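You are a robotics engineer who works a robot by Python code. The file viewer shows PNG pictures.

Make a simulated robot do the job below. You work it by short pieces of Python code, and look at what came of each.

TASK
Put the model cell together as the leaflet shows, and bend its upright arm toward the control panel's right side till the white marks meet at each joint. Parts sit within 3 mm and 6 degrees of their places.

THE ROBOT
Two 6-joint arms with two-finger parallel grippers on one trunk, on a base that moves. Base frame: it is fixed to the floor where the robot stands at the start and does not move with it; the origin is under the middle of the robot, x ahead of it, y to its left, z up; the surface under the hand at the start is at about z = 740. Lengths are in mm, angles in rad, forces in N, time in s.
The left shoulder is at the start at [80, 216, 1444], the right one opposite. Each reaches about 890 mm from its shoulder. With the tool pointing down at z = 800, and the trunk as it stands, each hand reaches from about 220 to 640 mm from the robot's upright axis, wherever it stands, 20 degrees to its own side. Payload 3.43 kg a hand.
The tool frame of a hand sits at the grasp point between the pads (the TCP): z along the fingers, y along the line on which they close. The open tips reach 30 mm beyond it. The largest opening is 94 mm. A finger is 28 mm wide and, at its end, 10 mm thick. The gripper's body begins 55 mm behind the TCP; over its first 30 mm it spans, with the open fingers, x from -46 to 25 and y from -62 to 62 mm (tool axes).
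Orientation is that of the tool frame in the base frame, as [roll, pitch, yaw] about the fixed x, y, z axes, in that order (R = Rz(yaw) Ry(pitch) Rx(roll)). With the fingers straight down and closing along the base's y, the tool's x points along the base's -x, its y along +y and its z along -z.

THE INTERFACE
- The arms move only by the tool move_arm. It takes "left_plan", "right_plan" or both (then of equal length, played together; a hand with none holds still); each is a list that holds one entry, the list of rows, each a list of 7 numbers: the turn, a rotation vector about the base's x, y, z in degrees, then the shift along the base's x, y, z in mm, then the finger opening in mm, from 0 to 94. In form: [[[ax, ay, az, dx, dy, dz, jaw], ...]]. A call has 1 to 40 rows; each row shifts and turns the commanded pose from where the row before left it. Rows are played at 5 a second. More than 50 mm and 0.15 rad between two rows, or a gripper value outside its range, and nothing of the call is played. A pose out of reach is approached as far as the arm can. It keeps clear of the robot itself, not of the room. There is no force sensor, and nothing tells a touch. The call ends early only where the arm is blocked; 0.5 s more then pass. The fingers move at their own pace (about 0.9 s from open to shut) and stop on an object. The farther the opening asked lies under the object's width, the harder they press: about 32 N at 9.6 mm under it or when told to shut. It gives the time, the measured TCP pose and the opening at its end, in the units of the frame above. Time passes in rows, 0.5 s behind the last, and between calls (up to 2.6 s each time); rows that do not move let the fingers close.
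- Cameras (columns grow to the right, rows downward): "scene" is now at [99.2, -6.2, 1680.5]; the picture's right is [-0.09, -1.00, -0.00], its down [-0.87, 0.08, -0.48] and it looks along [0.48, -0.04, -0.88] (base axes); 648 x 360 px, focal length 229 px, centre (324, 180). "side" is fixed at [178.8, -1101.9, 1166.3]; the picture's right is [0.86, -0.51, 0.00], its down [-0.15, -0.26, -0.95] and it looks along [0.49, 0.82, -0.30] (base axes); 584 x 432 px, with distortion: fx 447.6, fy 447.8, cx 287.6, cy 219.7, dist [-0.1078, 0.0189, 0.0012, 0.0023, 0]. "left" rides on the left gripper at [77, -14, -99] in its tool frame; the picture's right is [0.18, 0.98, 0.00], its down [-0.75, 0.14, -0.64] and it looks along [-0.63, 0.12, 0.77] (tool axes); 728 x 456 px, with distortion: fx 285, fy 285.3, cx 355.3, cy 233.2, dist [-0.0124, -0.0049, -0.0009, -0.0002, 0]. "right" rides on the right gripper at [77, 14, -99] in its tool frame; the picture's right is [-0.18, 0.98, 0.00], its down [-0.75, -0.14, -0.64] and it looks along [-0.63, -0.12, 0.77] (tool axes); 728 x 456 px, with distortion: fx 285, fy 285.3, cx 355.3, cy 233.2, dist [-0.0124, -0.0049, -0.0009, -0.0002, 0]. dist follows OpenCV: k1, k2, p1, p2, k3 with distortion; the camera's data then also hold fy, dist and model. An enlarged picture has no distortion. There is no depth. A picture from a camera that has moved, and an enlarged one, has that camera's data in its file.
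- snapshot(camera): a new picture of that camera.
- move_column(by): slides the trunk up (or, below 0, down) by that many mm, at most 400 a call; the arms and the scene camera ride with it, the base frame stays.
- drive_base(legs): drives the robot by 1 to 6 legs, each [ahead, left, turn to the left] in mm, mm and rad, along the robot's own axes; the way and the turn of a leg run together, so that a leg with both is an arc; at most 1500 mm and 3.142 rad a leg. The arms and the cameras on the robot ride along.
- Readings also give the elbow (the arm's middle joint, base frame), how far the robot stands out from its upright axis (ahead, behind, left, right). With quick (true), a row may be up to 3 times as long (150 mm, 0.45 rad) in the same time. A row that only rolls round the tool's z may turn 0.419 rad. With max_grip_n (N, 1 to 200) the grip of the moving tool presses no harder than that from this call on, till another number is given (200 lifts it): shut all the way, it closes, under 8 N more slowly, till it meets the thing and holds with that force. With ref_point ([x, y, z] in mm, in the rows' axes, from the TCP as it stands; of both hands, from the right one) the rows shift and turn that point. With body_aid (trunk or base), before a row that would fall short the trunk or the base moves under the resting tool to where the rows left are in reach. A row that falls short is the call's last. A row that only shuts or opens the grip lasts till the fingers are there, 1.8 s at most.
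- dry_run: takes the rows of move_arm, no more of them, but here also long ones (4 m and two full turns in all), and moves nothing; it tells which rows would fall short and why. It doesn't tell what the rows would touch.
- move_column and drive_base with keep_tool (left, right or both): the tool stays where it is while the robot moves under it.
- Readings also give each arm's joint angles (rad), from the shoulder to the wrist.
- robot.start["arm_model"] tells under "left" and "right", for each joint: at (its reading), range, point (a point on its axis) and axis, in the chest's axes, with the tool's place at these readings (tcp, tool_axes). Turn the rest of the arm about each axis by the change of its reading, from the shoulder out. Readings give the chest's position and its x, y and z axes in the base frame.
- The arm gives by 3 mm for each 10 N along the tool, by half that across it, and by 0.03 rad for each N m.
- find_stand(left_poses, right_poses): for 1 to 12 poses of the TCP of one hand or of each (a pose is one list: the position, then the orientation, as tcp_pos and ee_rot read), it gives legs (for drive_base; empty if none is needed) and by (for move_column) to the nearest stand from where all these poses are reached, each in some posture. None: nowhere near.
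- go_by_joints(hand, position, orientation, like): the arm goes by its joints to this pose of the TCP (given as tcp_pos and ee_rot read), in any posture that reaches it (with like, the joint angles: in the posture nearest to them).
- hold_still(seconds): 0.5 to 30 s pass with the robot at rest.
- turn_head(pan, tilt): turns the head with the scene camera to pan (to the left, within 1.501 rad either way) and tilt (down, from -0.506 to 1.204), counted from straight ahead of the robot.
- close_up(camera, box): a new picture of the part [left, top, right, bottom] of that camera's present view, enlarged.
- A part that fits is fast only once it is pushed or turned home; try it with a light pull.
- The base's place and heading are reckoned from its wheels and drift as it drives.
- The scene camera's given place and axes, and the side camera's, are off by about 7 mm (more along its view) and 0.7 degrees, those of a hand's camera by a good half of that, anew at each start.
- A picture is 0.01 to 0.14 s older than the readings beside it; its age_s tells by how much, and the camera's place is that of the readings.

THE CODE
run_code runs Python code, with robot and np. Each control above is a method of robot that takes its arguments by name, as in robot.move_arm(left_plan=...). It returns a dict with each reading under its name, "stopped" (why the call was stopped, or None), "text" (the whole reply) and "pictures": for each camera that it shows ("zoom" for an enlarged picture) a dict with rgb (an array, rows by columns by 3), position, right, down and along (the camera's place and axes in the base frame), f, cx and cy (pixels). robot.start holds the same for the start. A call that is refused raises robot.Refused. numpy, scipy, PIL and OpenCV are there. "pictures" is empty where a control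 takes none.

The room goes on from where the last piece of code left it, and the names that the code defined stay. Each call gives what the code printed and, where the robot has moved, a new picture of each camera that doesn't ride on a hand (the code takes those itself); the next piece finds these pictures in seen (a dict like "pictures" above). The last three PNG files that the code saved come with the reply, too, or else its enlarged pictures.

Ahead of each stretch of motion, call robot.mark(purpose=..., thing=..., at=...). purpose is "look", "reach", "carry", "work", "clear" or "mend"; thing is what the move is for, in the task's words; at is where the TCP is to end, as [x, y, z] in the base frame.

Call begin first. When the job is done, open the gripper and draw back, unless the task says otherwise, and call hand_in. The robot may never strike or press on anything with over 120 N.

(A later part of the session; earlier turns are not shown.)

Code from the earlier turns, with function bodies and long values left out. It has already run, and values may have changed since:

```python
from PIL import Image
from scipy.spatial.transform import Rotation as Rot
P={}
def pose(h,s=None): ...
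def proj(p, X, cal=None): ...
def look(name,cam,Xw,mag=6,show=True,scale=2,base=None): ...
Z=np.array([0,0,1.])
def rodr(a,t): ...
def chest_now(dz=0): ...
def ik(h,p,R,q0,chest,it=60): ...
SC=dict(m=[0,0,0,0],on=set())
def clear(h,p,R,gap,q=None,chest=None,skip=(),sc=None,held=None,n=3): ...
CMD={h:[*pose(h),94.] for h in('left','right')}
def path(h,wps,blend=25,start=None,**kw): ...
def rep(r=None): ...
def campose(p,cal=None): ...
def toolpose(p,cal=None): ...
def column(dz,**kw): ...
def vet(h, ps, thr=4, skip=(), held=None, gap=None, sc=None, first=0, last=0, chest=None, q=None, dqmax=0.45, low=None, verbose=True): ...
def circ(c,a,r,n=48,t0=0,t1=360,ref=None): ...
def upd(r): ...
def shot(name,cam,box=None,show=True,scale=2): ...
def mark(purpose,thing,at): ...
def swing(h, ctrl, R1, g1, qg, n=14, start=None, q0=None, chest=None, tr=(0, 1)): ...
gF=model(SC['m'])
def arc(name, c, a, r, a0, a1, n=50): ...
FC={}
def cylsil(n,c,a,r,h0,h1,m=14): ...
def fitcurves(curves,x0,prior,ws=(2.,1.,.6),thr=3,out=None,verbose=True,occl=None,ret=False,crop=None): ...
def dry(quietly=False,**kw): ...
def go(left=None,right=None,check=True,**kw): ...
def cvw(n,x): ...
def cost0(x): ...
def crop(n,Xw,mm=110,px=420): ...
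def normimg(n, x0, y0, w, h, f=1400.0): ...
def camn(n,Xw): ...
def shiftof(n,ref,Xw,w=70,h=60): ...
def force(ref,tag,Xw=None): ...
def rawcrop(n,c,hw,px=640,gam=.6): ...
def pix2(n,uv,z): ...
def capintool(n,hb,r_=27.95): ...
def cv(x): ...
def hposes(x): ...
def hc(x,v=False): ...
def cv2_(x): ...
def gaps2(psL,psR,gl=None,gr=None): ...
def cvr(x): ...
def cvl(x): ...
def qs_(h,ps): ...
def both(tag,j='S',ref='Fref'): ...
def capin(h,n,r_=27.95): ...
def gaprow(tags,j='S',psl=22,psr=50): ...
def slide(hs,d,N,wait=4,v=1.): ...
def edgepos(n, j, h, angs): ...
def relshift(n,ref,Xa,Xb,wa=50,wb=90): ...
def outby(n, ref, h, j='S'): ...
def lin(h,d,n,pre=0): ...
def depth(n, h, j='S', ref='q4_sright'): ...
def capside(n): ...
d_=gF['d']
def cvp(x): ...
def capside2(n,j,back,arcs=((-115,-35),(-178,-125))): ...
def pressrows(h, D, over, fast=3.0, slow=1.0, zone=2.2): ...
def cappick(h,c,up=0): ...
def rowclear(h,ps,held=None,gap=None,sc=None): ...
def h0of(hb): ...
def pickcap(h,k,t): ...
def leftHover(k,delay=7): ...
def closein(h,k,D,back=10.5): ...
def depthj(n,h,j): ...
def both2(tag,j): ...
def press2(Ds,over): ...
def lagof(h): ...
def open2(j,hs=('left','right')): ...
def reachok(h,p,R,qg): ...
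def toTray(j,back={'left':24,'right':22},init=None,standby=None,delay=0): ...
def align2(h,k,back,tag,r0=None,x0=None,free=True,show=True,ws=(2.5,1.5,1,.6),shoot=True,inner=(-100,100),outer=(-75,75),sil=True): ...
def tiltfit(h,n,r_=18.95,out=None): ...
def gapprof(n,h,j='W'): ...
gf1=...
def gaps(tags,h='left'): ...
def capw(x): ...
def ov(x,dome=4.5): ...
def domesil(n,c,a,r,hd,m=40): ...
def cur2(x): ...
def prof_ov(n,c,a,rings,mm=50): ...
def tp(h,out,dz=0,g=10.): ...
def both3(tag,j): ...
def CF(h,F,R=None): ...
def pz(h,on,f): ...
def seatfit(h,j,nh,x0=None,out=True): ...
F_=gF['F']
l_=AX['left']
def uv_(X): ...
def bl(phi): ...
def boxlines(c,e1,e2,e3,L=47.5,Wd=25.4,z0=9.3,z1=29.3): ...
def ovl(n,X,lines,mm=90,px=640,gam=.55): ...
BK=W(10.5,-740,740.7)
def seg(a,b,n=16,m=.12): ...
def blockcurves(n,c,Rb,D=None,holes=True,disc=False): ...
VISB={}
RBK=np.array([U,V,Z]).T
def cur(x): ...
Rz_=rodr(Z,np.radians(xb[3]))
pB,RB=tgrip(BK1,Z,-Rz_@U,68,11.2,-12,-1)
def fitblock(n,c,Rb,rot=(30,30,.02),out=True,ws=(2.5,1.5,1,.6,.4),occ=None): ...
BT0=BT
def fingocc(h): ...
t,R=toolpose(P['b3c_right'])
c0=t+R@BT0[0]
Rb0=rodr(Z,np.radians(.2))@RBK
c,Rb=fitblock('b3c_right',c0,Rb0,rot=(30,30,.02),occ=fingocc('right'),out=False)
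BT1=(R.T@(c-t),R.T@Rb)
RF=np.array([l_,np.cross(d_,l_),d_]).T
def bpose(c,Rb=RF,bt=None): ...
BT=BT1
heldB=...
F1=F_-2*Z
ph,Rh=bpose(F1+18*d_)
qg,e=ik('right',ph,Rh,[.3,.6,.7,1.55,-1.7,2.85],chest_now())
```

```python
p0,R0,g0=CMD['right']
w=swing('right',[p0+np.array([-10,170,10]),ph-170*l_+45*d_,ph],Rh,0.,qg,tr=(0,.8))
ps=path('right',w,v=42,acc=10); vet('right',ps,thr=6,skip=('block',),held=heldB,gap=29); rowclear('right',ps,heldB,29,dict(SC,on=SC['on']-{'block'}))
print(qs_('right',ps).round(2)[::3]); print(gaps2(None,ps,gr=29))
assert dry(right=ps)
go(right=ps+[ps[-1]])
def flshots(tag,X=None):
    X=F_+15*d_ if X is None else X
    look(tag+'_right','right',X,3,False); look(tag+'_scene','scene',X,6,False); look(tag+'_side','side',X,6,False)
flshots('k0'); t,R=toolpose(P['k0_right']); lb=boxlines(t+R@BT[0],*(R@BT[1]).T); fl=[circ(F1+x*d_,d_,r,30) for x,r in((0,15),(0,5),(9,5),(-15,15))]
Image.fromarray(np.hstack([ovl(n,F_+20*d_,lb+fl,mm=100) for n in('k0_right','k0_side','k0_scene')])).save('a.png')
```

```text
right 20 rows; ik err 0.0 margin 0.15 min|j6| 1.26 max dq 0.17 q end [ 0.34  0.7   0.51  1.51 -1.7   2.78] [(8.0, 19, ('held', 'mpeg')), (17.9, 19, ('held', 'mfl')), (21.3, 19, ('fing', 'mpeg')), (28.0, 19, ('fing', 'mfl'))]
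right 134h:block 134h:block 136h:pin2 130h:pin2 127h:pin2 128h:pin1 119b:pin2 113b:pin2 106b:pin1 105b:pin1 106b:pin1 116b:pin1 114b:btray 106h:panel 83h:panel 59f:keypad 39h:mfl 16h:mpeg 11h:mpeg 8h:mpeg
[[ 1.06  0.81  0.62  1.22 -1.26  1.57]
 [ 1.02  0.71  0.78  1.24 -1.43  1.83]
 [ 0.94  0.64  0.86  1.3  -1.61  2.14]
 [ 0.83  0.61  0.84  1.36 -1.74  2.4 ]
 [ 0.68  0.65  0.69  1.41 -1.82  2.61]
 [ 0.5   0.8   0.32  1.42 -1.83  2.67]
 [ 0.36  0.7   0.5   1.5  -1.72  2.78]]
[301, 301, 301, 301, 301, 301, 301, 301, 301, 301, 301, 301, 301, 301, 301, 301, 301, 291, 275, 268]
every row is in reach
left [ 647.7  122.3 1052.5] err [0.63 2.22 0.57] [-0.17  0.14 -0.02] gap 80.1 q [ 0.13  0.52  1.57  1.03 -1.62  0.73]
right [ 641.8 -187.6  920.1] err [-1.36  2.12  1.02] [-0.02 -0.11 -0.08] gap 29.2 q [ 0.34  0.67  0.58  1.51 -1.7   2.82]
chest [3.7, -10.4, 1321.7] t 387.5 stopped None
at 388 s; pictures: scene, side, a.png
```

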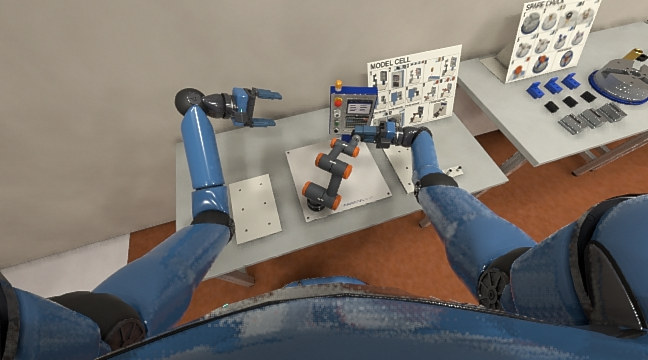

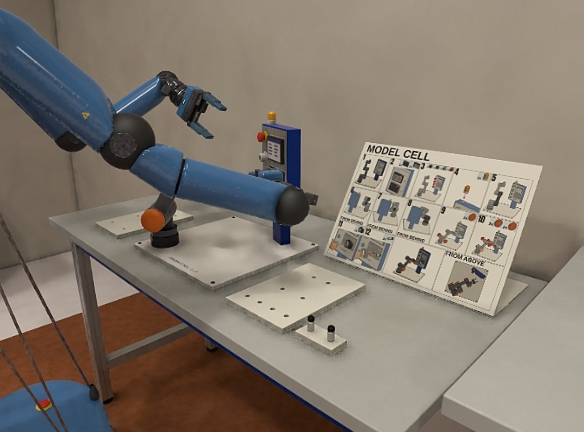

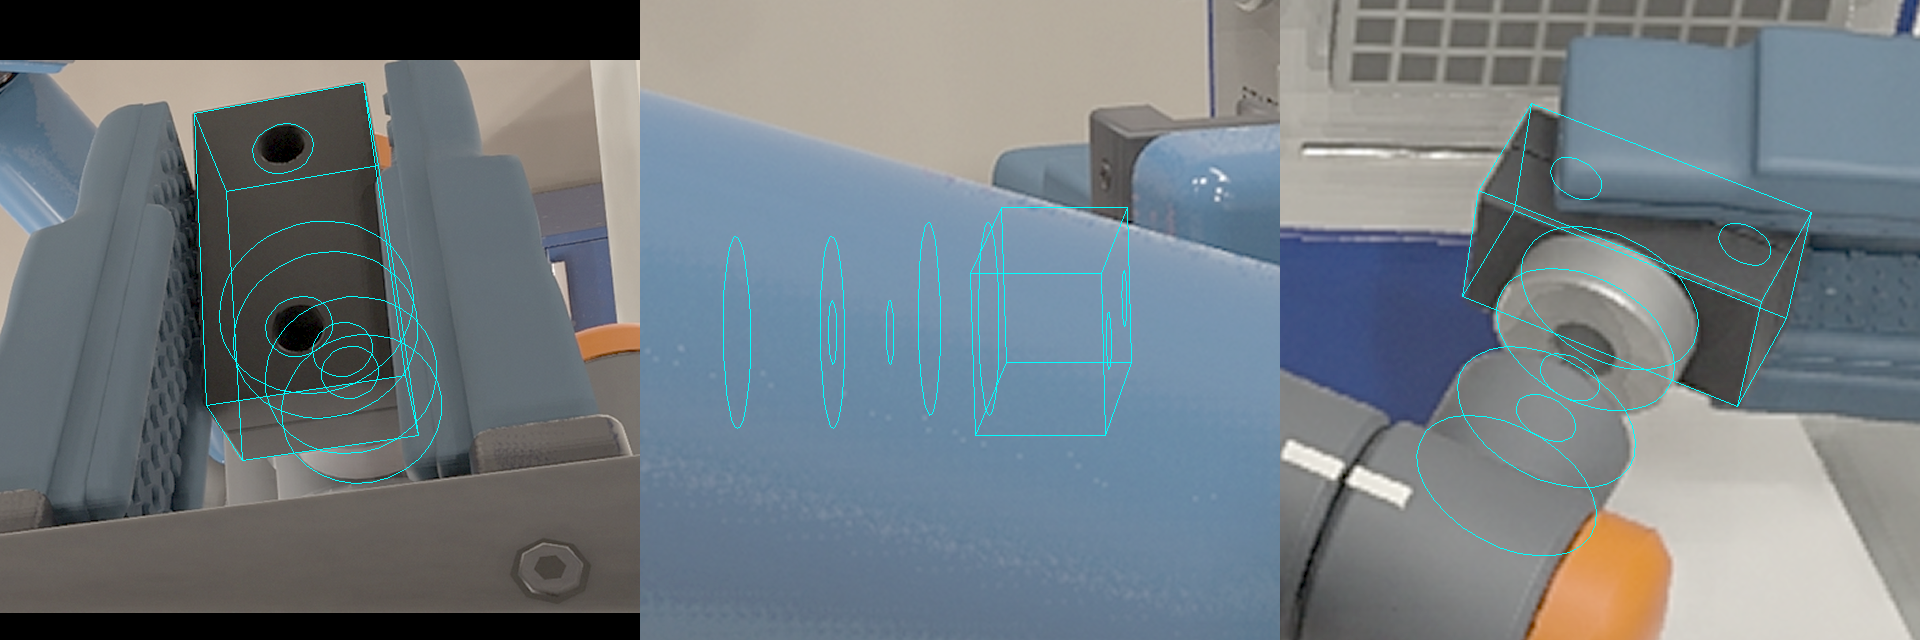

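```python
shot('k0_Lfull','left',None,False); look('k0_left','left',F_+12*d_,6,False); shot('k0_Rfull','right',None,False)
print(campose(P['k0_left'])[0],(np.array([d_,l_,Z])@(campose(P['k0_left'])[0]-F_)).round(0))
c=Image.new('RGB',(1640,912)); c.paste(Image.fromarray(P['k0_Lfull']['rgb']),(0,0)); c.paste(Image.fromarray(P['k0_Rfull']['rgb']),(0,456)); c.paste(Image.fromarray(ovl('k0_left',F_+12*d_,lb+fl,mm=90,px=912)),(728,0)); c.save('a.png')
```

```text
[ 559.18  160.31 1120.65] [-202.  243.  200.]
at 388 s; pictures: a.png
```

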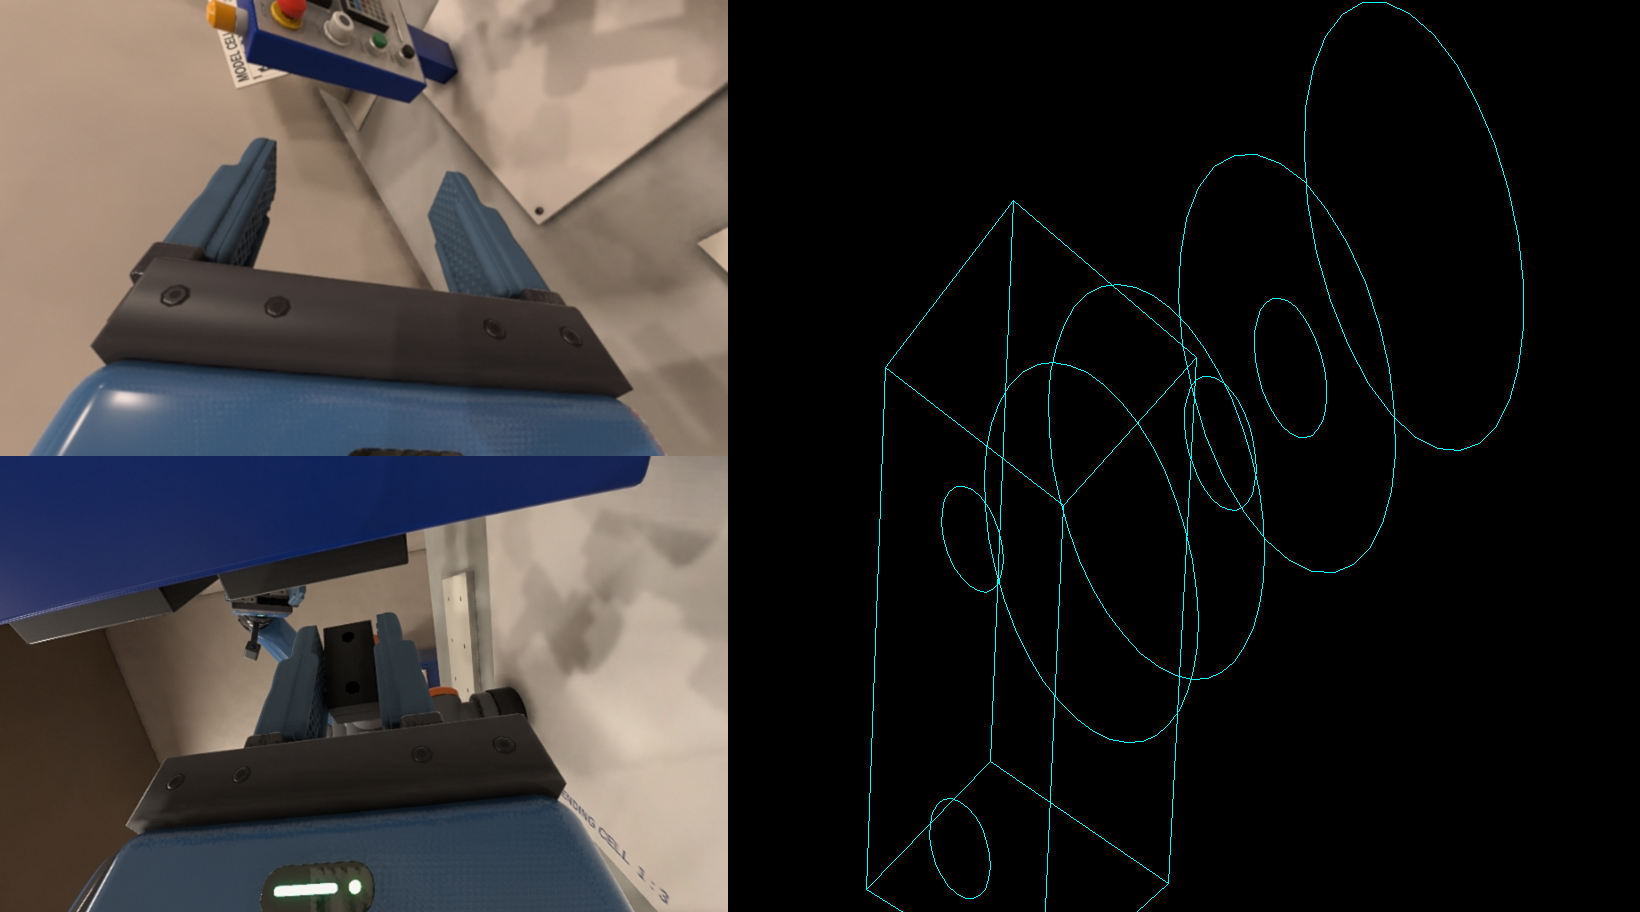

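```python
look('k0_r2','right',F_-12*l_+2*d_,6,False)
c=Image.new('RGB',(1900,900)); c.paste(Image.fromarray(ovl('k0_r2',F_-12*l_+2*d_,[],mm=60,px=900,gam=.5)),(0,0)); c.paste(Image.fromarray(ovl('k0_scene',F_+8*d_,[],mm=80,px=900,gam=.7)),(950,0)); c.save('a.png')
print((np.array([d_,l_,Z])@(campose(P['k0_r2'])[0]-F_)).round(0),(np.array([d_,l_,Z])@(campose(P['k0_scene'])[0]-F_)).round(0),FC['W','right'],FC['W','left'],np.array([d_,l_,Z])@(FC['W','right']-F_))
```

```text
[160. -78. -16.] [-497. -143.  637.] [ 565.64 -147.99  920.85] [602.72 -87.44 920.85] [-35.91 -16.8   -0.21]
at 388 s; pictures: a.png
```

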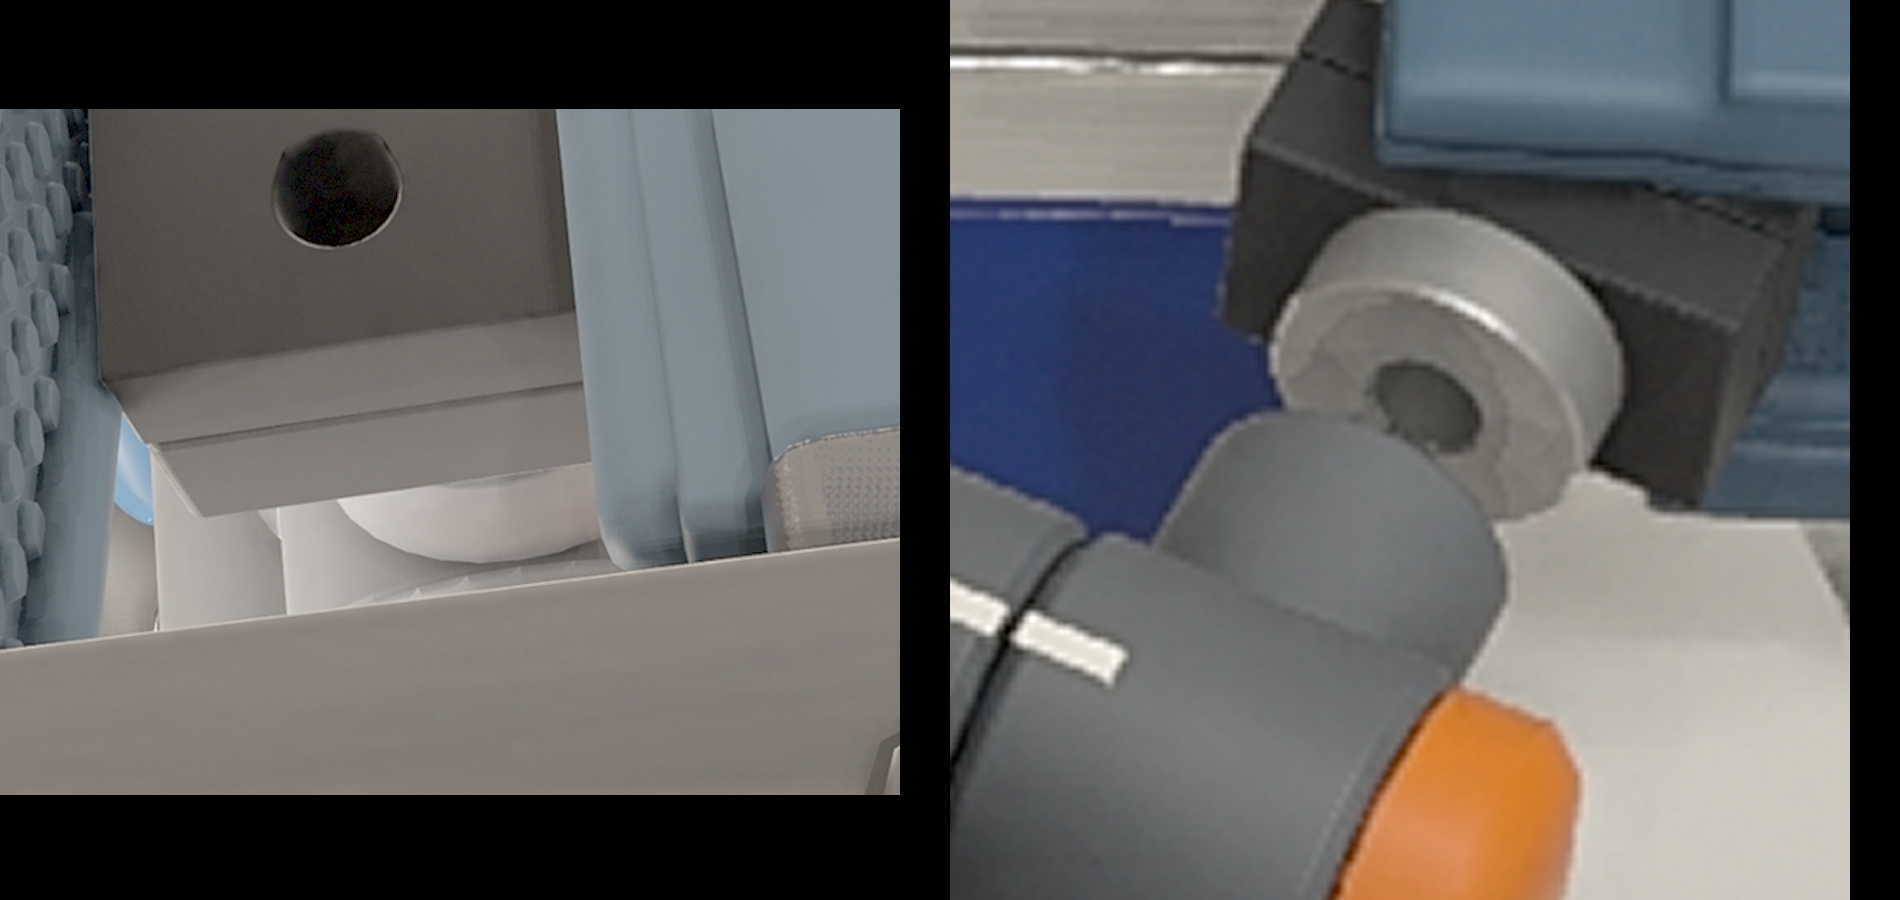

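```python
ns='f0_side'
def cur(x):
    a=rodr(l_,np.radians(x[2]))@d_; c=F_+x[0]*d_+x[1]*Z
    return [(ns,Q,c-5*a,'any',1) for Q in cylsil(ns,c,a,x[3],-2.5,-17,16)]+[(ns,arc(ns,c,a,x[3]-.7,125,235,16),c-5*a,'any',1)]+[(ns,Q,c+4*a,'any',1) for Q in cylsil(ns,c,a,x[4],2.5,7,8)]+[(ns,arc(ns,c+x[5]*a,a,x[4]-.5,130,230,8),c,'any',1)]
xf=fitcurves(cur,[0,-3,0,15,5,9.5],lambda x:[0.],ws=(1.5,1,.6),thr=1.5,out=[ns])
Image.fromarray(ovl(ns,F_-3*Z,[],mm=50,px=800,gam=.8)).save('a.png')
```

```text
fit [ 0.75 -2.96  0.78 14.76  5.41  8.97] n [16, 15, 11, 8, 0, 8] med res 0.049
at 388 s; pictures: f_f0_side.png, a.png
```

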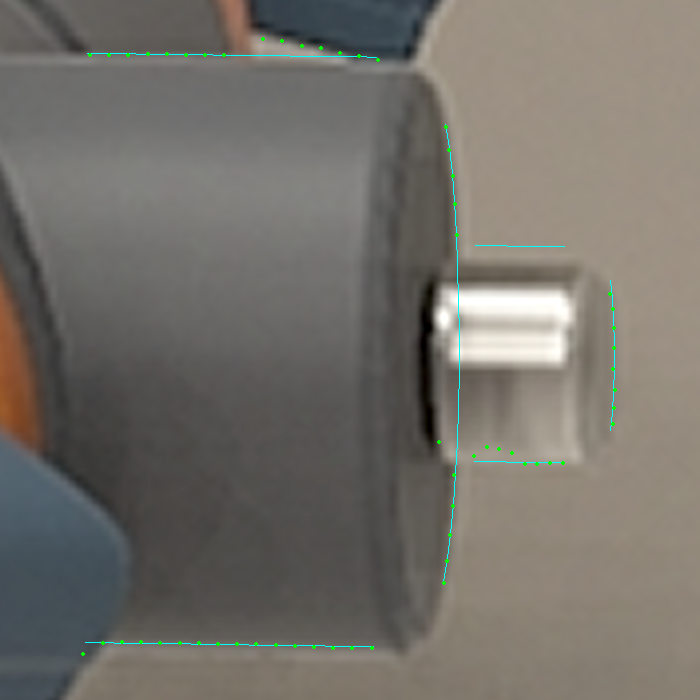

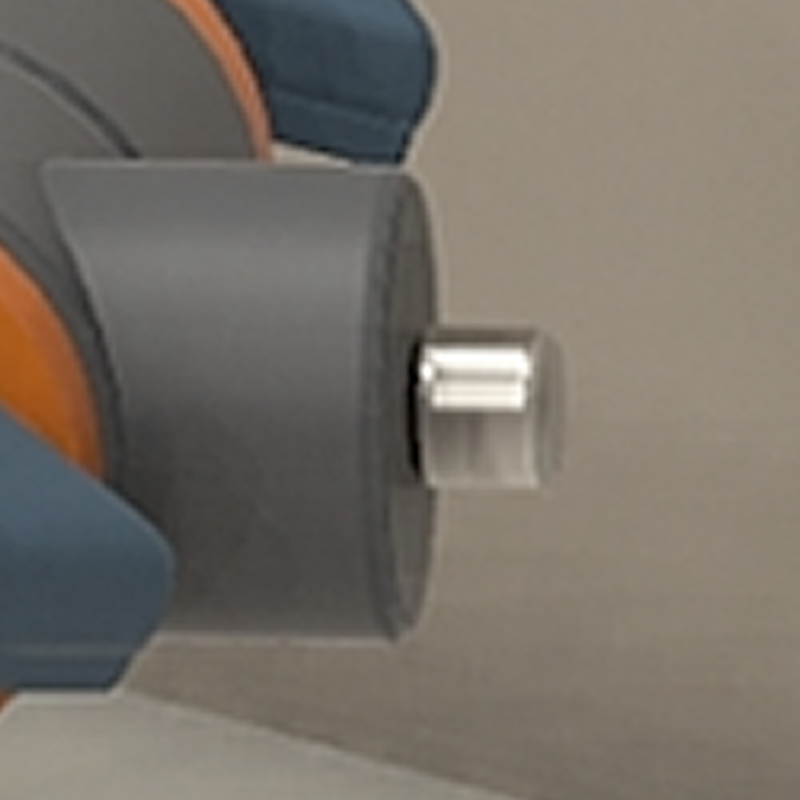

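```python
aF=rodr(l_,np.radians(.8))@d_; zF=np.cross(aF,l_); RF=np.array([l_,zF,aF]).T; BF=np.array([aF,l_,zF])
def inbox(n,c,Rb,Q,grow=.4):
    cp=campose(P[n])[0]; ok=np.ones(len(Q),bool)
    for s in np.linspace(.6,70,120):
        v=cp-Q; q=(Q+s*v/np.linalg.norm(v,axis=1)[:,None]-c)@Rb
        ok&=~((np.abs(q[:,0])<23.75+grow)&(np.abs(q[:,1])<12.9+grow)&(q[:,2]>9.3-grow)&(q[:,2]<29.5+grow))
    return ok
def incyl(n,c,a,r,h0,h1,Q,s0=1.5):
    cp=campose(P[n])[0]; ok=np.ones(len(Q),bool); v=cp-Q; v=v/np.linalg.norm(v,axis=1)[:,None]
    for s in np.linspace(s0,70,120):
        q=Q+s*v-c; hh=q@a; ok&=~((np.linalg.norm(q-np.outer(hh,a),axis=1)<r)&(hh>h0)&(hh<h1))
    return ok
def belowbody(n,Q):
    t,R=toolpose(P[n]); cp=R.T@(campose(P[n])[0]-t); q=(Q-t)@R; s=(cp[0]-25)/(cp[0]-q[:,0]); return cp[2]+s*(q[:,2]-cp[2])>ZB
ZB=-54.
def blkalign(tag,x0,ws=(2,1.2,.8,.5),shoot=True):
    nh,n2,ns=tag+'_right',tag+'_r2',tag+'_scene'
    if shoot:
        t,R=pose('right'); look(nh,'right',t+R@(BT[0]+20*BT[1][:,2]),3.5,False); look(n2,'right',F_-12*l_+2*d_,6,False); look(ns,'scene',F_+10*d_,6,False)
    t,R=toolpose(P[nh]); t2,R2=toolpose(P[n2]); assert np.abs(t-t2).max()<.01; c0=t+R@BT[0]; Rb0=R@BT[1]; VISB.pop(nh,None); VISB.pop(ns,None)
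    def geo(x):
        Rb=Rb0@Rot.from_rotvec(np.radians(x[9:12])).as_matrix(); c=c0+Rb0@x[6:9]; return c,Rb,c-x[:3]@BF,x[3:6]
    def cur(x):
        c,Rb,F,so=geo(x); a=Rb[:,2]; rd,rs=x[12],x[13]; Wc=F-x[14]*aF; Wr=Wc-x[15]*l_
        o=[cu+('blk',) for cu in blockcurves(nh,c,Rb)]
        o+=[(n2,arc(n2,c+.4*a,a,rd,-70,70,40),c,'any',1,'disc')]+[(n2,Q,F-5*aF,'any',1,'far') for Q in cylsil(n2,F,aF,rs,-1.5,-22,30)]
        o+=[(n2,Q,Wc,'any',1,'far2') for Q in cylsil(n2,Wc,l_,19.95,-14,16,30)]+[(n2,arc(n2,Wr+1.5*l_,l_,19.95,-60,60,40),Wr,'any',.5,'far')]
        cs=c+so; Fs=F+so
        o+=[(ns,Q,cs+4*a,'any',1,'sd') for Q in cylsil(ns,cs,a,rd,1,7.5,8)]+[(ns,arc(ns,cs+.2*a,a,rd-.2,95,265,30),cs,'any',.7,'sd'),(ns,arc(ns,cs+9.3*a,a,rd,-60,60,24),cs,'any',.7,'sd'),(ns,arc(ns,cs,a,x[16],-180,170,30),cs,'any',.7,'sd')]
        o+=[(ns,Q,Fs-8*aF,'any',1,'s') for Q in cylsil(ns,Fs,aF,rs,-2,-15,12)]+[(ns,arc(ns,Fs-1.2*aF,aF,rs,-75,75,30),Fs-8*aF,'any',1,'s')]
        return o
    cs_=cur(x0); c,Rb,F,so=geo(np.array(x0,float)); fo=fingocc('right'); vis=[]
    for cu in cs_:
        n,Q,k=cu[0],cu[1],cu[5]; ok=np.ones(len(Q),bool)
        if n!=ns: ok&=fo(cu)&belowbody(n,Q)
        if k in('disc','far','far2'): ok&=inbox(n,c,Rb,Q,1.)
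        if k in('far','far2'): ok&=incyl(n,c,Rb[:,2],16,-.5,9.3,Q)
        if k=='far2': ok&=incyl(n,F,aF,16,-30,0,Q)
        if k=='sd': ok&=incyl(n,F+so,aF,16.2,-30,.8,Q)
        vis.append(ok)
    it=iter(vis)
    x=fitcurves(lambda x:[cu[:5] for cu in cur(x)],x0,lambda x:np.r_[x[3:6]*.03,x[6:9]*.1,x[9:12]*.1,(x[12]-15)*.3,(x[13]-14.9)*.5,(x[14]-36.3)*.1,(x[15]-17)*.1,(x[16]-5.4)*.1],ws=ws,thr=1.2,occl=lambda cu:next(it),out=[n2,ns])
    c,Rb,F,so=geo(x); print('disc from flange: d,l,z',x[:3].round(2),'turn about d,l,z',(BF@np.degrees(Rot.from_matrix(Rb@RF.T).as_rotvec())).round(2)); return x,c,Rb,F
t,R=toolpose(P['k0_right']); D0=BF@(t+R@BT[0]-F1); print(D0)
x0=np.r_[D0+[0,0,0],0,0,0,0,0,0,0,0,0,15,14.9,36.3,17,5.4]
xk,c,Rb,Fk=blkalign('k0',x0,shoot=False)
```

```text
[15.16  0.46  2.25]
fit [13.41 -0.43  2.62  1.07  0.35 -3.6  -0.52 -0.    0.55  0.06  0.71  0.03 15.1  15.04 36.31 17.    5.32] n [22, 14, 2, 1, 0, 11, 24, 24, 0, 0, 0, 0, 2, 0, 8, 8, 13, 24, 24, 12, 12, 28] med res 0.041
disc from flange: d,l,z [13.41 -0.43  2.62] turn about d,l,z [-0.05 -0.72  0.65]
at 388 s; pictures: f_k0_r2.png
```

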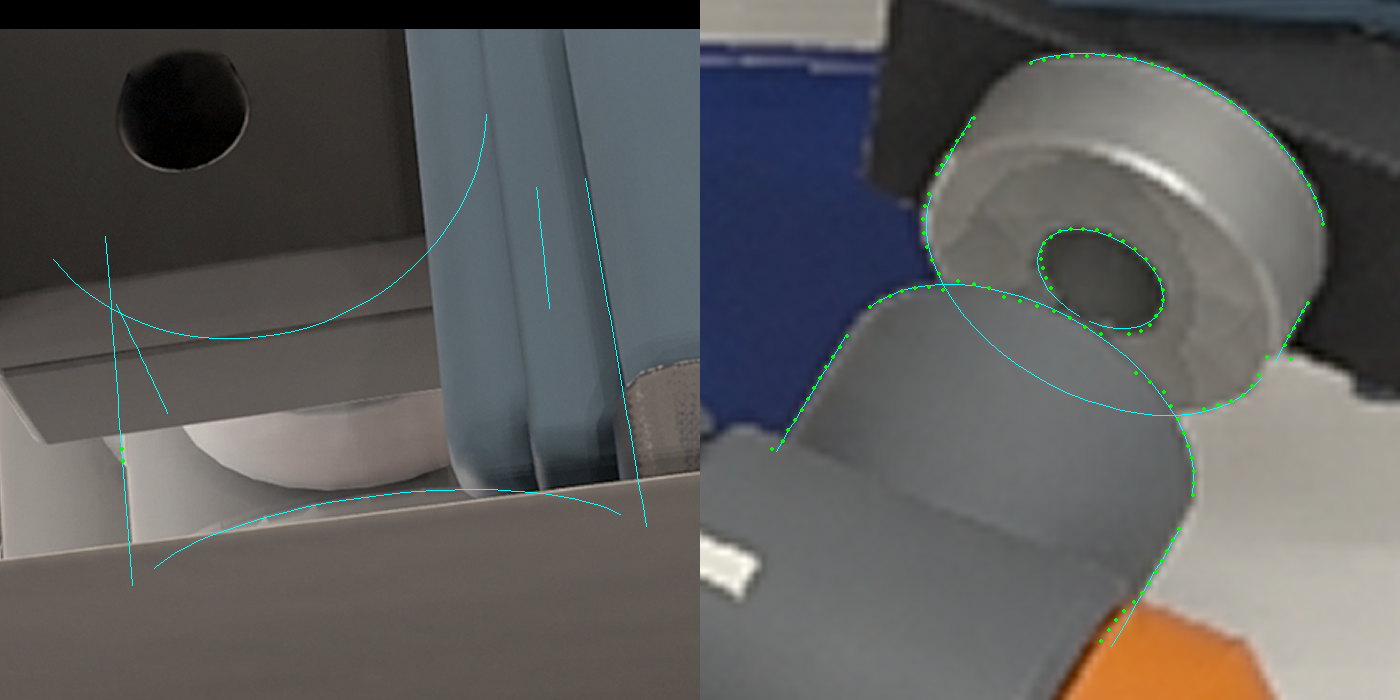

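```python
for zb in(-54,-57,-60,-63):
    t,R=toolpose(P['k0_r2']); print(zb,(proj(P['k0_r2'],t+np.array([[25,-5,zb],[25,10,zb]])@R.T)/P['k0_r2']['scale']).round(0).tolist())
g=P['k0_r2']['rgb'].astype(float).mean(2); print([(u,int(np.argmin(np.diff(gf1(g[280:,u],1))))+280) for u in(150,200,250,300)])
```

```text
-54 [[42.0, 323.0], [382.0, 280.0]]
-57 [[34.0, 377.0], [385.0, 334.0]]
-60 [[25.0, 435.0], [388.0, 391.0]]
-63 [[15.0, 496.0], [391.0, 453.0]]
[(150, 348), (200, 342), (250, 282), (300, 329)]
at 388 s; pictures: none, as the robot has not moved
```

```python
ZB=-55.8
def blkalign(tag,x0,ws=(1.5,1,.7,.5),shoot=True):
    nh,n2,ns=tag+'_right',tag+'_r2',tag+'_scene'
    if shoot:
        t,R=pose('right'); look(nh,'right',t+R@(BT[0]+20*BT[1][:,2]),3.5,False); look(n2,'right',F_-12*l_+2*d_,6,False); look(ns,'scene',F_+10*d_,6,False)
    t,R=toolpose(P[nh]); t2,R2=toolpose(P[n2]); assert np.abs(t-t2).max()<.01; c0=t+R@BT[0]; Rb0=R@BT[1]; VISB.pop(nh,None); VISB.pop(ns,None)
    def geo(x):
        Rb=Rb0@Rot.from_rotvec(np.radians(x[9:12])).as_matrix(); c=c0+Rb0@x[6:9]; return c,Rb,c-x[:3]@BF,x[3:6]
    def saddle(Wc,rs,a0,a1,m=30):
        ph=np.radians(np.linspace(a0,a1,m)); return Wc+rs*(np.outer(np.cos(ph),l_)+np.outer(np.sin(ph),zF))+np.outer(np.sqrt(19.95**2-(rs*np.sin(ph))**2),aF)
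    def cur(x):
        c,Rb,F,so=geo(x); a=Rb[:,2]; rd,rs=x[12],x[13]; Wc=F-x[14]*aF; Wr=Wc-x[15]*l_
        o=[cu+('blk',) for cu in blockcurves(nh,c,Rb)]
        o+=[(n2,saddle(Wc,rs,105,255,50),F-10*aF,'any',1,'far')]
        o+=[(n2,Q,Wc,'any',1,'far2') for Q in cylsil(n2,Wc,l_,19.95,-15,14,40)]+[(n2,arc(n2,Wr+1.5*l_,l_,19.95,-60,60,40),Wr,'any',.4,'far')]
        cs=c+so; Fs=F+so
        o+=[(ns,Q,cs+4*a,'any',1,'sd') for Q in cylsil(ns,cs,a,rd,1,7.5,8)]+[(ns,arc(ns,cs+.2*a,a,rd-.2,95,265,30),cs,'any',.7,'sd'),(ns,arc(ns,cs+9.3*a,a,rd,-60,60,24),cs,'any',.7,'sd'),(ns,arc(ns,cs,a,x[16],-180,170,30),cs,'any',.7,'sd')]
        o+=[(ns,Q,Fs-8*aF,'any',1,'s') for Q in cylsil(ns,Fs,aF,rs,-2,-13,12)]+[(ns,arc(ns,Fs-1.2*aF,aF,rs,-75,75,30),Fs-8*aF,'any',1,'s')]
        o+=[(ns,cylsil(ns,Wc+so,l_,19.95,-14,14,16)[i],Wc+so,'any',1,'hs') for i in(0,1)]
        return o
    x=np.array(x0,float)
    for rep_ in(0,1):
        cs_=cur(x); c,Rb,F,so=geo(x); fo=fingocc('right'); vis=[]
        for cu in cs_:
            n,Q,k=cu[0],cu[1],cu[5]; ok=np.ones(len(Q),bool)
            if n!=ns: ok&=fo(cu)&belowbody(n,Q)
            if k in('far','far2'): ok&=inbox(n,c,Rb,Q,.7)&incyl(n,c,Rb[:,2],15.7,-.5,9.3,Q)
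            if k=='far2': ok&=incyl(n,F,aF,15.7,-30,0,Q)
            if k=='sd': ok&=incyl(n,F+so,aF,16.2,-30,.8,Q)
            vis.append(ok)
        it=iter(vis)
        x=fitcurves(lambda x:[cu[:5] for cu in cur(x)],x,lambda x:np.r_[x[3:6]*.03,x[6:9]*.1,x[9:12]*.1,(x[12]-15)*.3,(x[13]-14.9)*.5,(x[14]-36.3)*.1,(x[15]-17)*.1,(x[16]-5.4)*.1],ws=ws[2*rep_:],thr=1.,occl=lambda cu:next(it),out=[n2,ns] if rep_ else None,verbose=rep_)
    c,Rb,F,so=geo(x); print('disc from flange: d,l,z',x[:3].round(2),'turn about d,l,z',(BF@np.degrees(Rot.from_matrix(Rb@RF.T).as_rotvec())).round(2)); return x,c,Rb,F
xk,c,Rb,Fk=blkalign('k0',xk,shoot=False)
```

```text
fit [13.   -0.55  3.12  2.39 -0.01 -5.43 -0.51  0.14  0.55  0.37  0.72  0.06 15.15 15.08 36.18 17.    5.36] n [22, 14, 2, 2, 0, 11, 24, 24, 27, 0, 10, 0, 8, 8, 11, 24, 21, 12, 12, 28, 16, 16] med res 0.041
disc from flange: d,l,z [13.   -0.55  3.12] turn about d,l,z [-0.02 -0.42  0.65]
at 388 s; pictures: f_k0_r2.png
```

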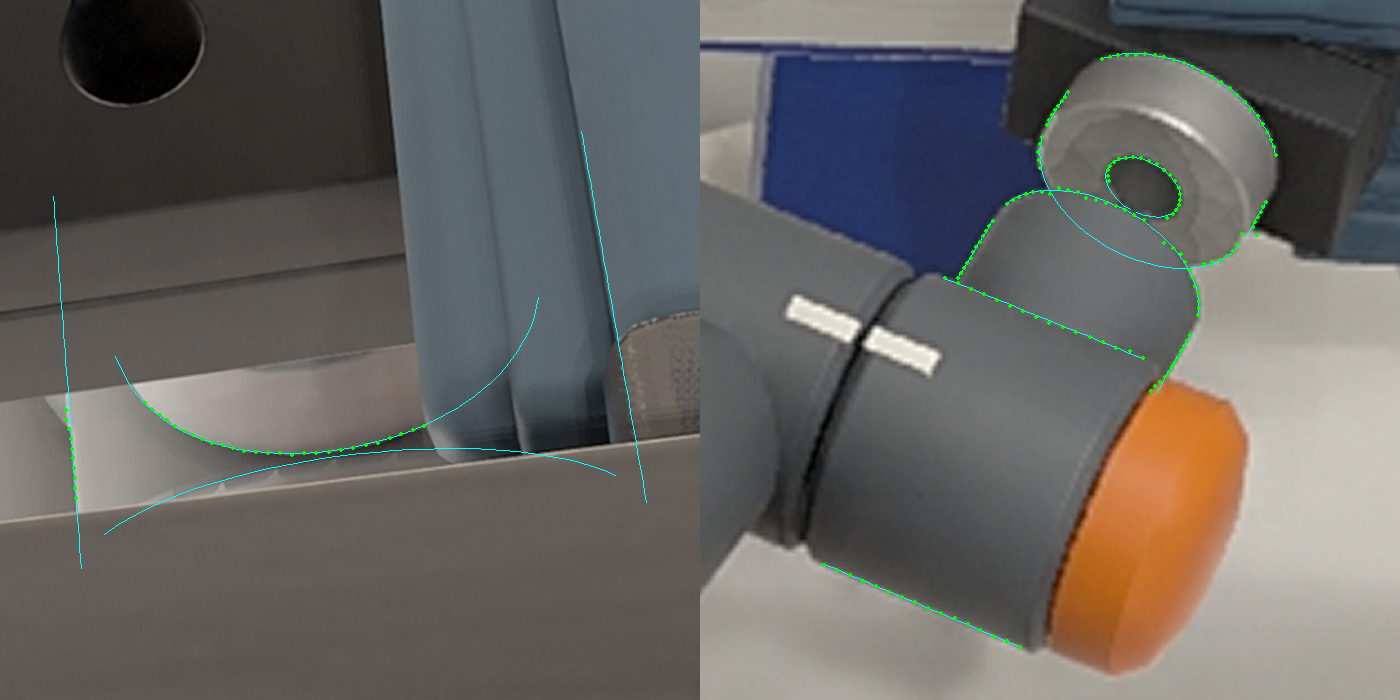

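```python
def blkmove(x,c,Rb,dd,rot=True):
    p,R,g=CMD['right']; dR=RF@Rb.T if rot else np.eye(3); t,Rm=toolpose(P[TAG+'_right']); ct=Rm.T@(c-t); R1=dR@R
    return (p+R@ct+(np.array([dd,0,0])-x[:3])@BF-R1@ct,R1,g)
TAG='k0'; tg=blkmove(xk,c,Rb,10.6); ps=path('right',[tg],v=2.5,acc=3); print(len(ps)); go(right=ps+[tg,tg])
x0=xk.copy(); x0[:3]=[10.6,0,0]
xk1,c,Rb,Fk=blkalign('k1',x0,ws=(2.5,1.5,.8,.5)); TAG='k1'
```

```text
2
left [ 647.9  122.2 1052.4] err [0.83 2.12 0.47] [-0.17  0.14 -0.02] gap 80.1 q [ 0.13  0.52  1.57  1.03 -1.62  0.73]
right [ 639.9 -186.9  916.2] err [-1.15  1.33  0.45] [ 0.11 -0.    0.1 ] gap 29.2 q [ 0.34  0.67  0.57  1.52 -1.7   2.82]
chest [4.0, -10.4, 1321.6] t 388.5 stopped None
fit [11.44 -0.01 -1.05  3.1  -0.46 -5.23 -0.58  0.02  0.64  0.02  0.72 -0.06 15.06 15.08 36.23 17.    5.31] n [19, 14, 3, 2, 0, 12, 24, 24, 33, 0, 10, 0, 8, 8, 5, 24, 9, 12, 12, 30, 14, 16] med res 0.039
disc from flange: d,l,z [11.44 -0.01 -1.05] turn about d,l,z [-0.06 -0.14  0.31]
at 389 s; pictures: scene, side, f_k1_r2.png
```

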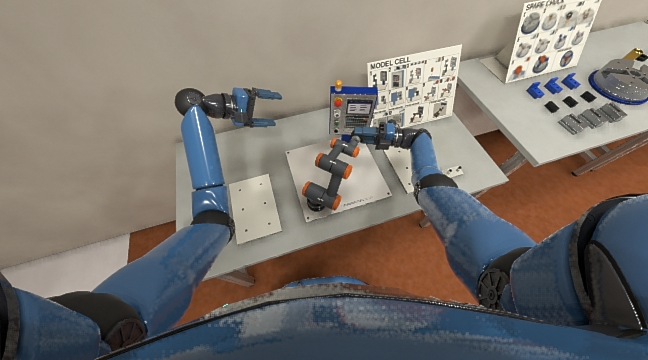

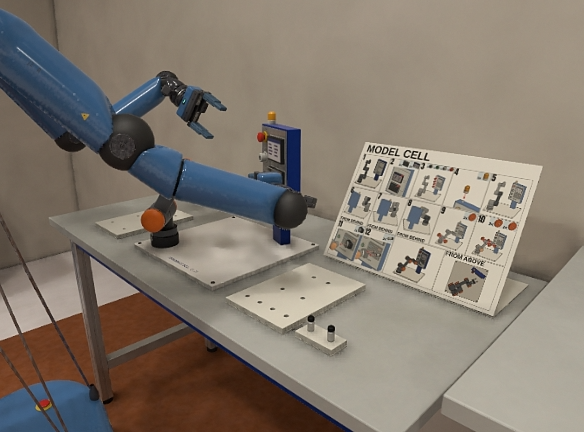

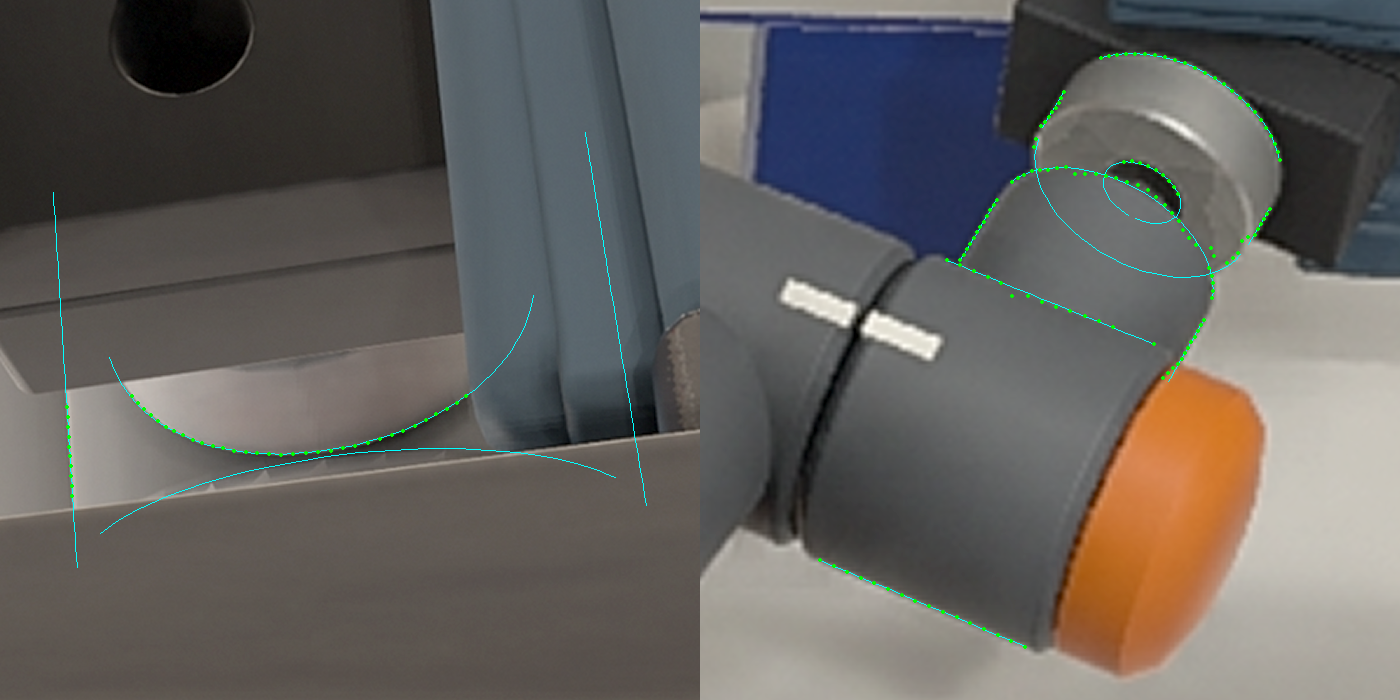

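```python
tg=blkmove(xk1,c,Rb,10.0,rot=False); p_=CMD['right'][0]; go(right=[((p_+tg[0])/2,tg[1],tg[2]),tg,tg,tg])
x0=xk1.copy(); x0[:3]=[10.,0,0]
xk2,c,Rb,Fk=blkalign('k2',x0,ws=(2,1.2,.8,.5)); TAG='k2'
```

```text
left [ 647.7  122.2 1052.5] err [0.63 2.12 0.57] [-0.17  0.14 -0.02] gap 80.1 q [ 0.13  0.52  1.57  1.03 -1.62  0.73]
right [ 637.6 -186.6  917. ] err [-2.23  0.88  0.19] [0.13 0.11 0.16] gap 29.2 q [ 0.34  0.65  0.61  1.52 -1.7   2.84]
chest [3.8, -10.5, 1321.7] t 389.4 stopped None
fit [ 9.01 -1.04  0.07  1.59  0.18 -4.26 -0.51  0.05  0.56  0.09  0.69 -0.06 15.16 15.1  36.26 17.    5.4 ] n [22, 14, 3, 2, 0, 13, 24, 24, 27, 0, 9, 0, 8, 8, 4, 24, 0, 12, 12, 29, 14, 16] med res 0.037
disc from flange: d,l,z [ 9.01 -1.04  0.07] turn about d,l,z [ 0.03 -0.1   0.22]
at 389 s; pictures: scene, side, f_k2_r2.png
```

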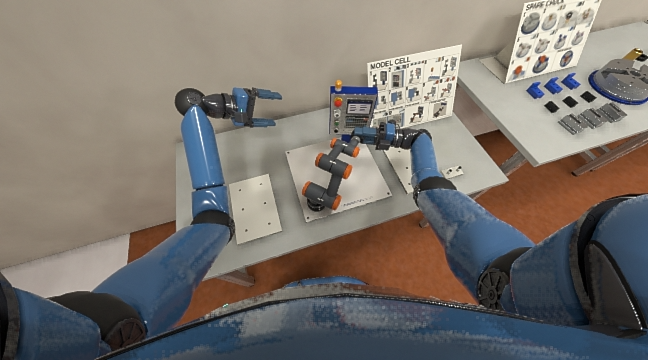

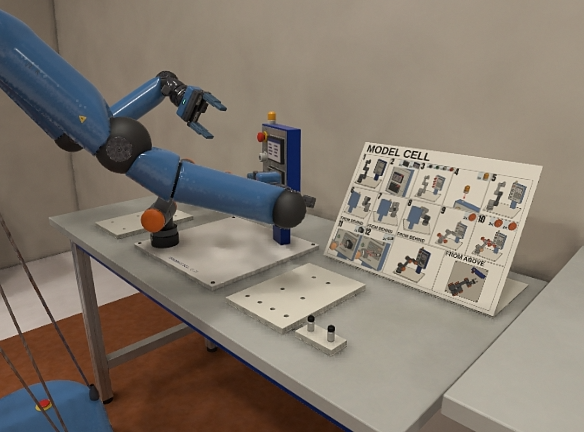

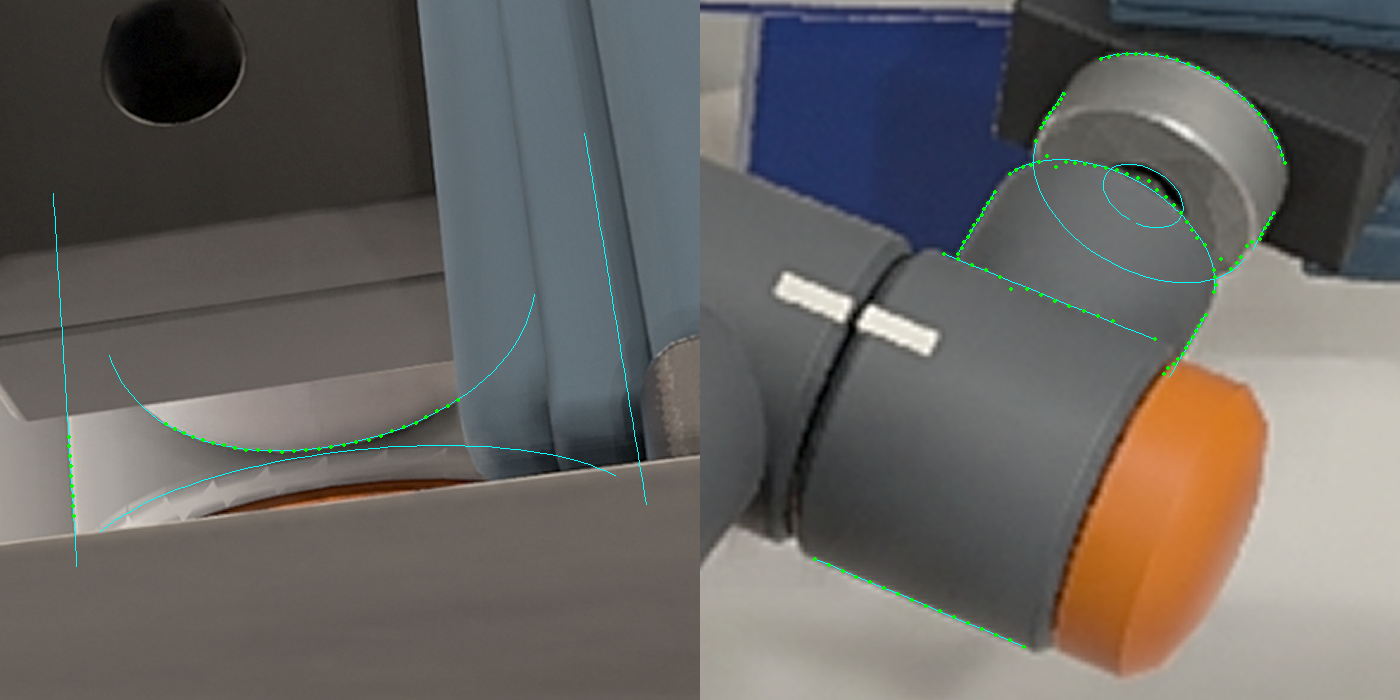

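```python
p,R,g=CMD['right']; pa=p+.75*l_-.15*zF
mark('work','black block',pa-9*aF)
go(right=[(pa,R,g)]+[(pa-x*aF,R,g) for x in(.8,1.8,2.9,2.9,2.9)])
x0=xk2.copy(); x0[:3]=[6.3,0,0]
xk3,c,Rb,Fk=blkalign('k3',x0,ws=(2.5,1.5,.8,.5)); TAG='k3'
```

```text
left [ 647.7  121.9 1052.6] err [0.63 1.82 0.67] [-0.17  0.14 -0.02] gap 80.1 q [ 0.13  0.52  1.57  1.03 -1.62  0.73]
right [ 636.5 -184.3  915.9] err [-1.25  1.03 -0.8 ] [0.31 0.14 0.21] gap 29.2 q [ 0.34  0.64  0.62  1.52 -1.7   2.84]
chest [3.7, -10.8, 1321.7] t 390.7 stopped None
fit [ 7.85  0.12 -0.24  1.41  0.63 -4.57 -0.48  0.09  0.55  0.17  0.65 -0.05 15.09 15.09 36.09 16.49  5.4 ] n [22, 14, 3, 2, 0, 13, 23, 24, 29, 0, 9, 18, 8, 8, 2, 24, 0, 12, 12, 27, 16, 16] med res 0.035
disc from flange: d,l,z [ 7.85  0.12 -0.24] turn about d,l,z [0.04 0.04 0.06]
at 391 s; pictures: scene, side, f_k3_r2.png
```

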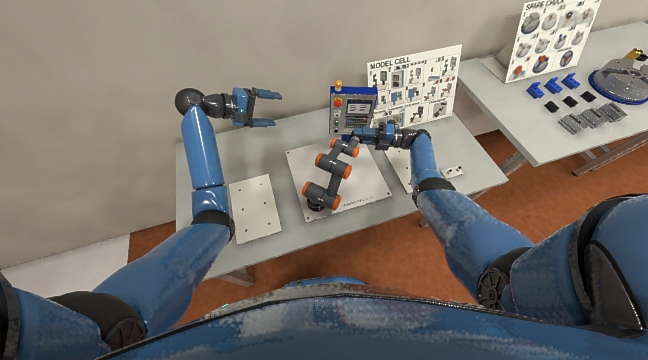

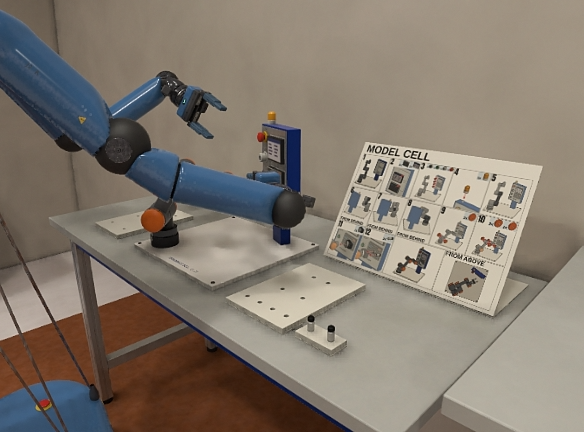

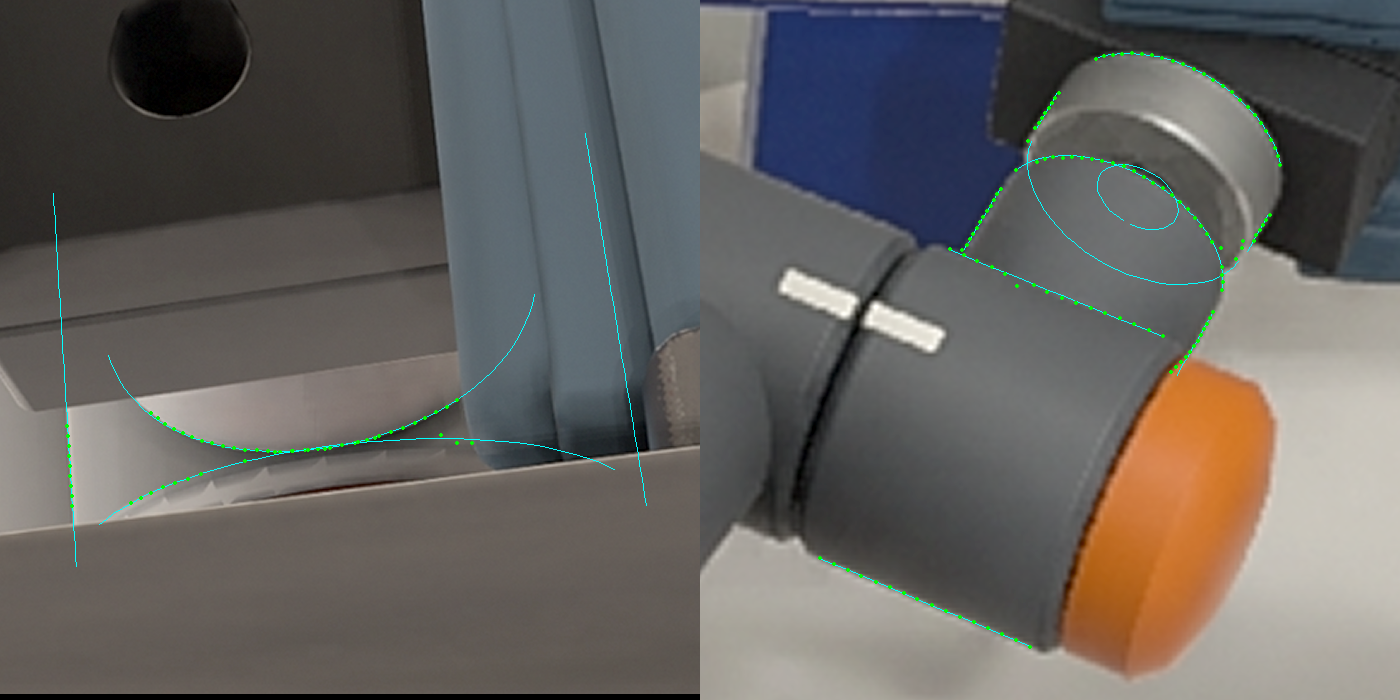

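```python
Xs=F_-36*d_+18*l_+19*Z
for t_ in('k0','k1','k2','k3'):
    print(t_,'housing',(shiftof(t_+'_scene','k0_scene',Xs,50,50)[0]*850/1400).round(2),'post',(shiftof(t_+'_scene','k0_scene',F_+40*d_+50*l_-60*Z,90,90)[0]*900/1400).round(2),P[t_+'_scene']['state']['chest position'],np.round(P[t_+'_scene']['state']['right_joint angles'],3))
look('k3_sideM','side',gF['S'],6,False)
Image.fromarray(np.hstack([ovl(t_+'_scene',F_+3*d_,[],mm=50,px=640,gam=.7) for t_ in('k1','k2','k3')])).save('a.png')
```

```text
k0 housing [ 0. -0.] post [-0. -0.] [3.7, -10.4, 1321.7] [ 0.34  0.67  0.    0.58  1.51 -1.7   2.82]
k1 housing [-0.14  0.04] post [-0.2   0.04] [4.0, -10.4, 1321.6] [ 0.34  0.67  0.    0.57  1.52 -1.7   2.82]
k2 housing [-0.15 -0.01] post [-0.1  0. ] [3.8, -10.5, 1321.7] [ 0.34  0.65  0.    0.61  1.52 -1.7   2.84]
k3 housing [-0.51  0.05] post [-0.57  0.03] [3.7, -10.8, 1321.7] [ 0.34  0.64  0.    0.62  1.52 -1.7   2.84]
at 391 s; pictures: a.png
```

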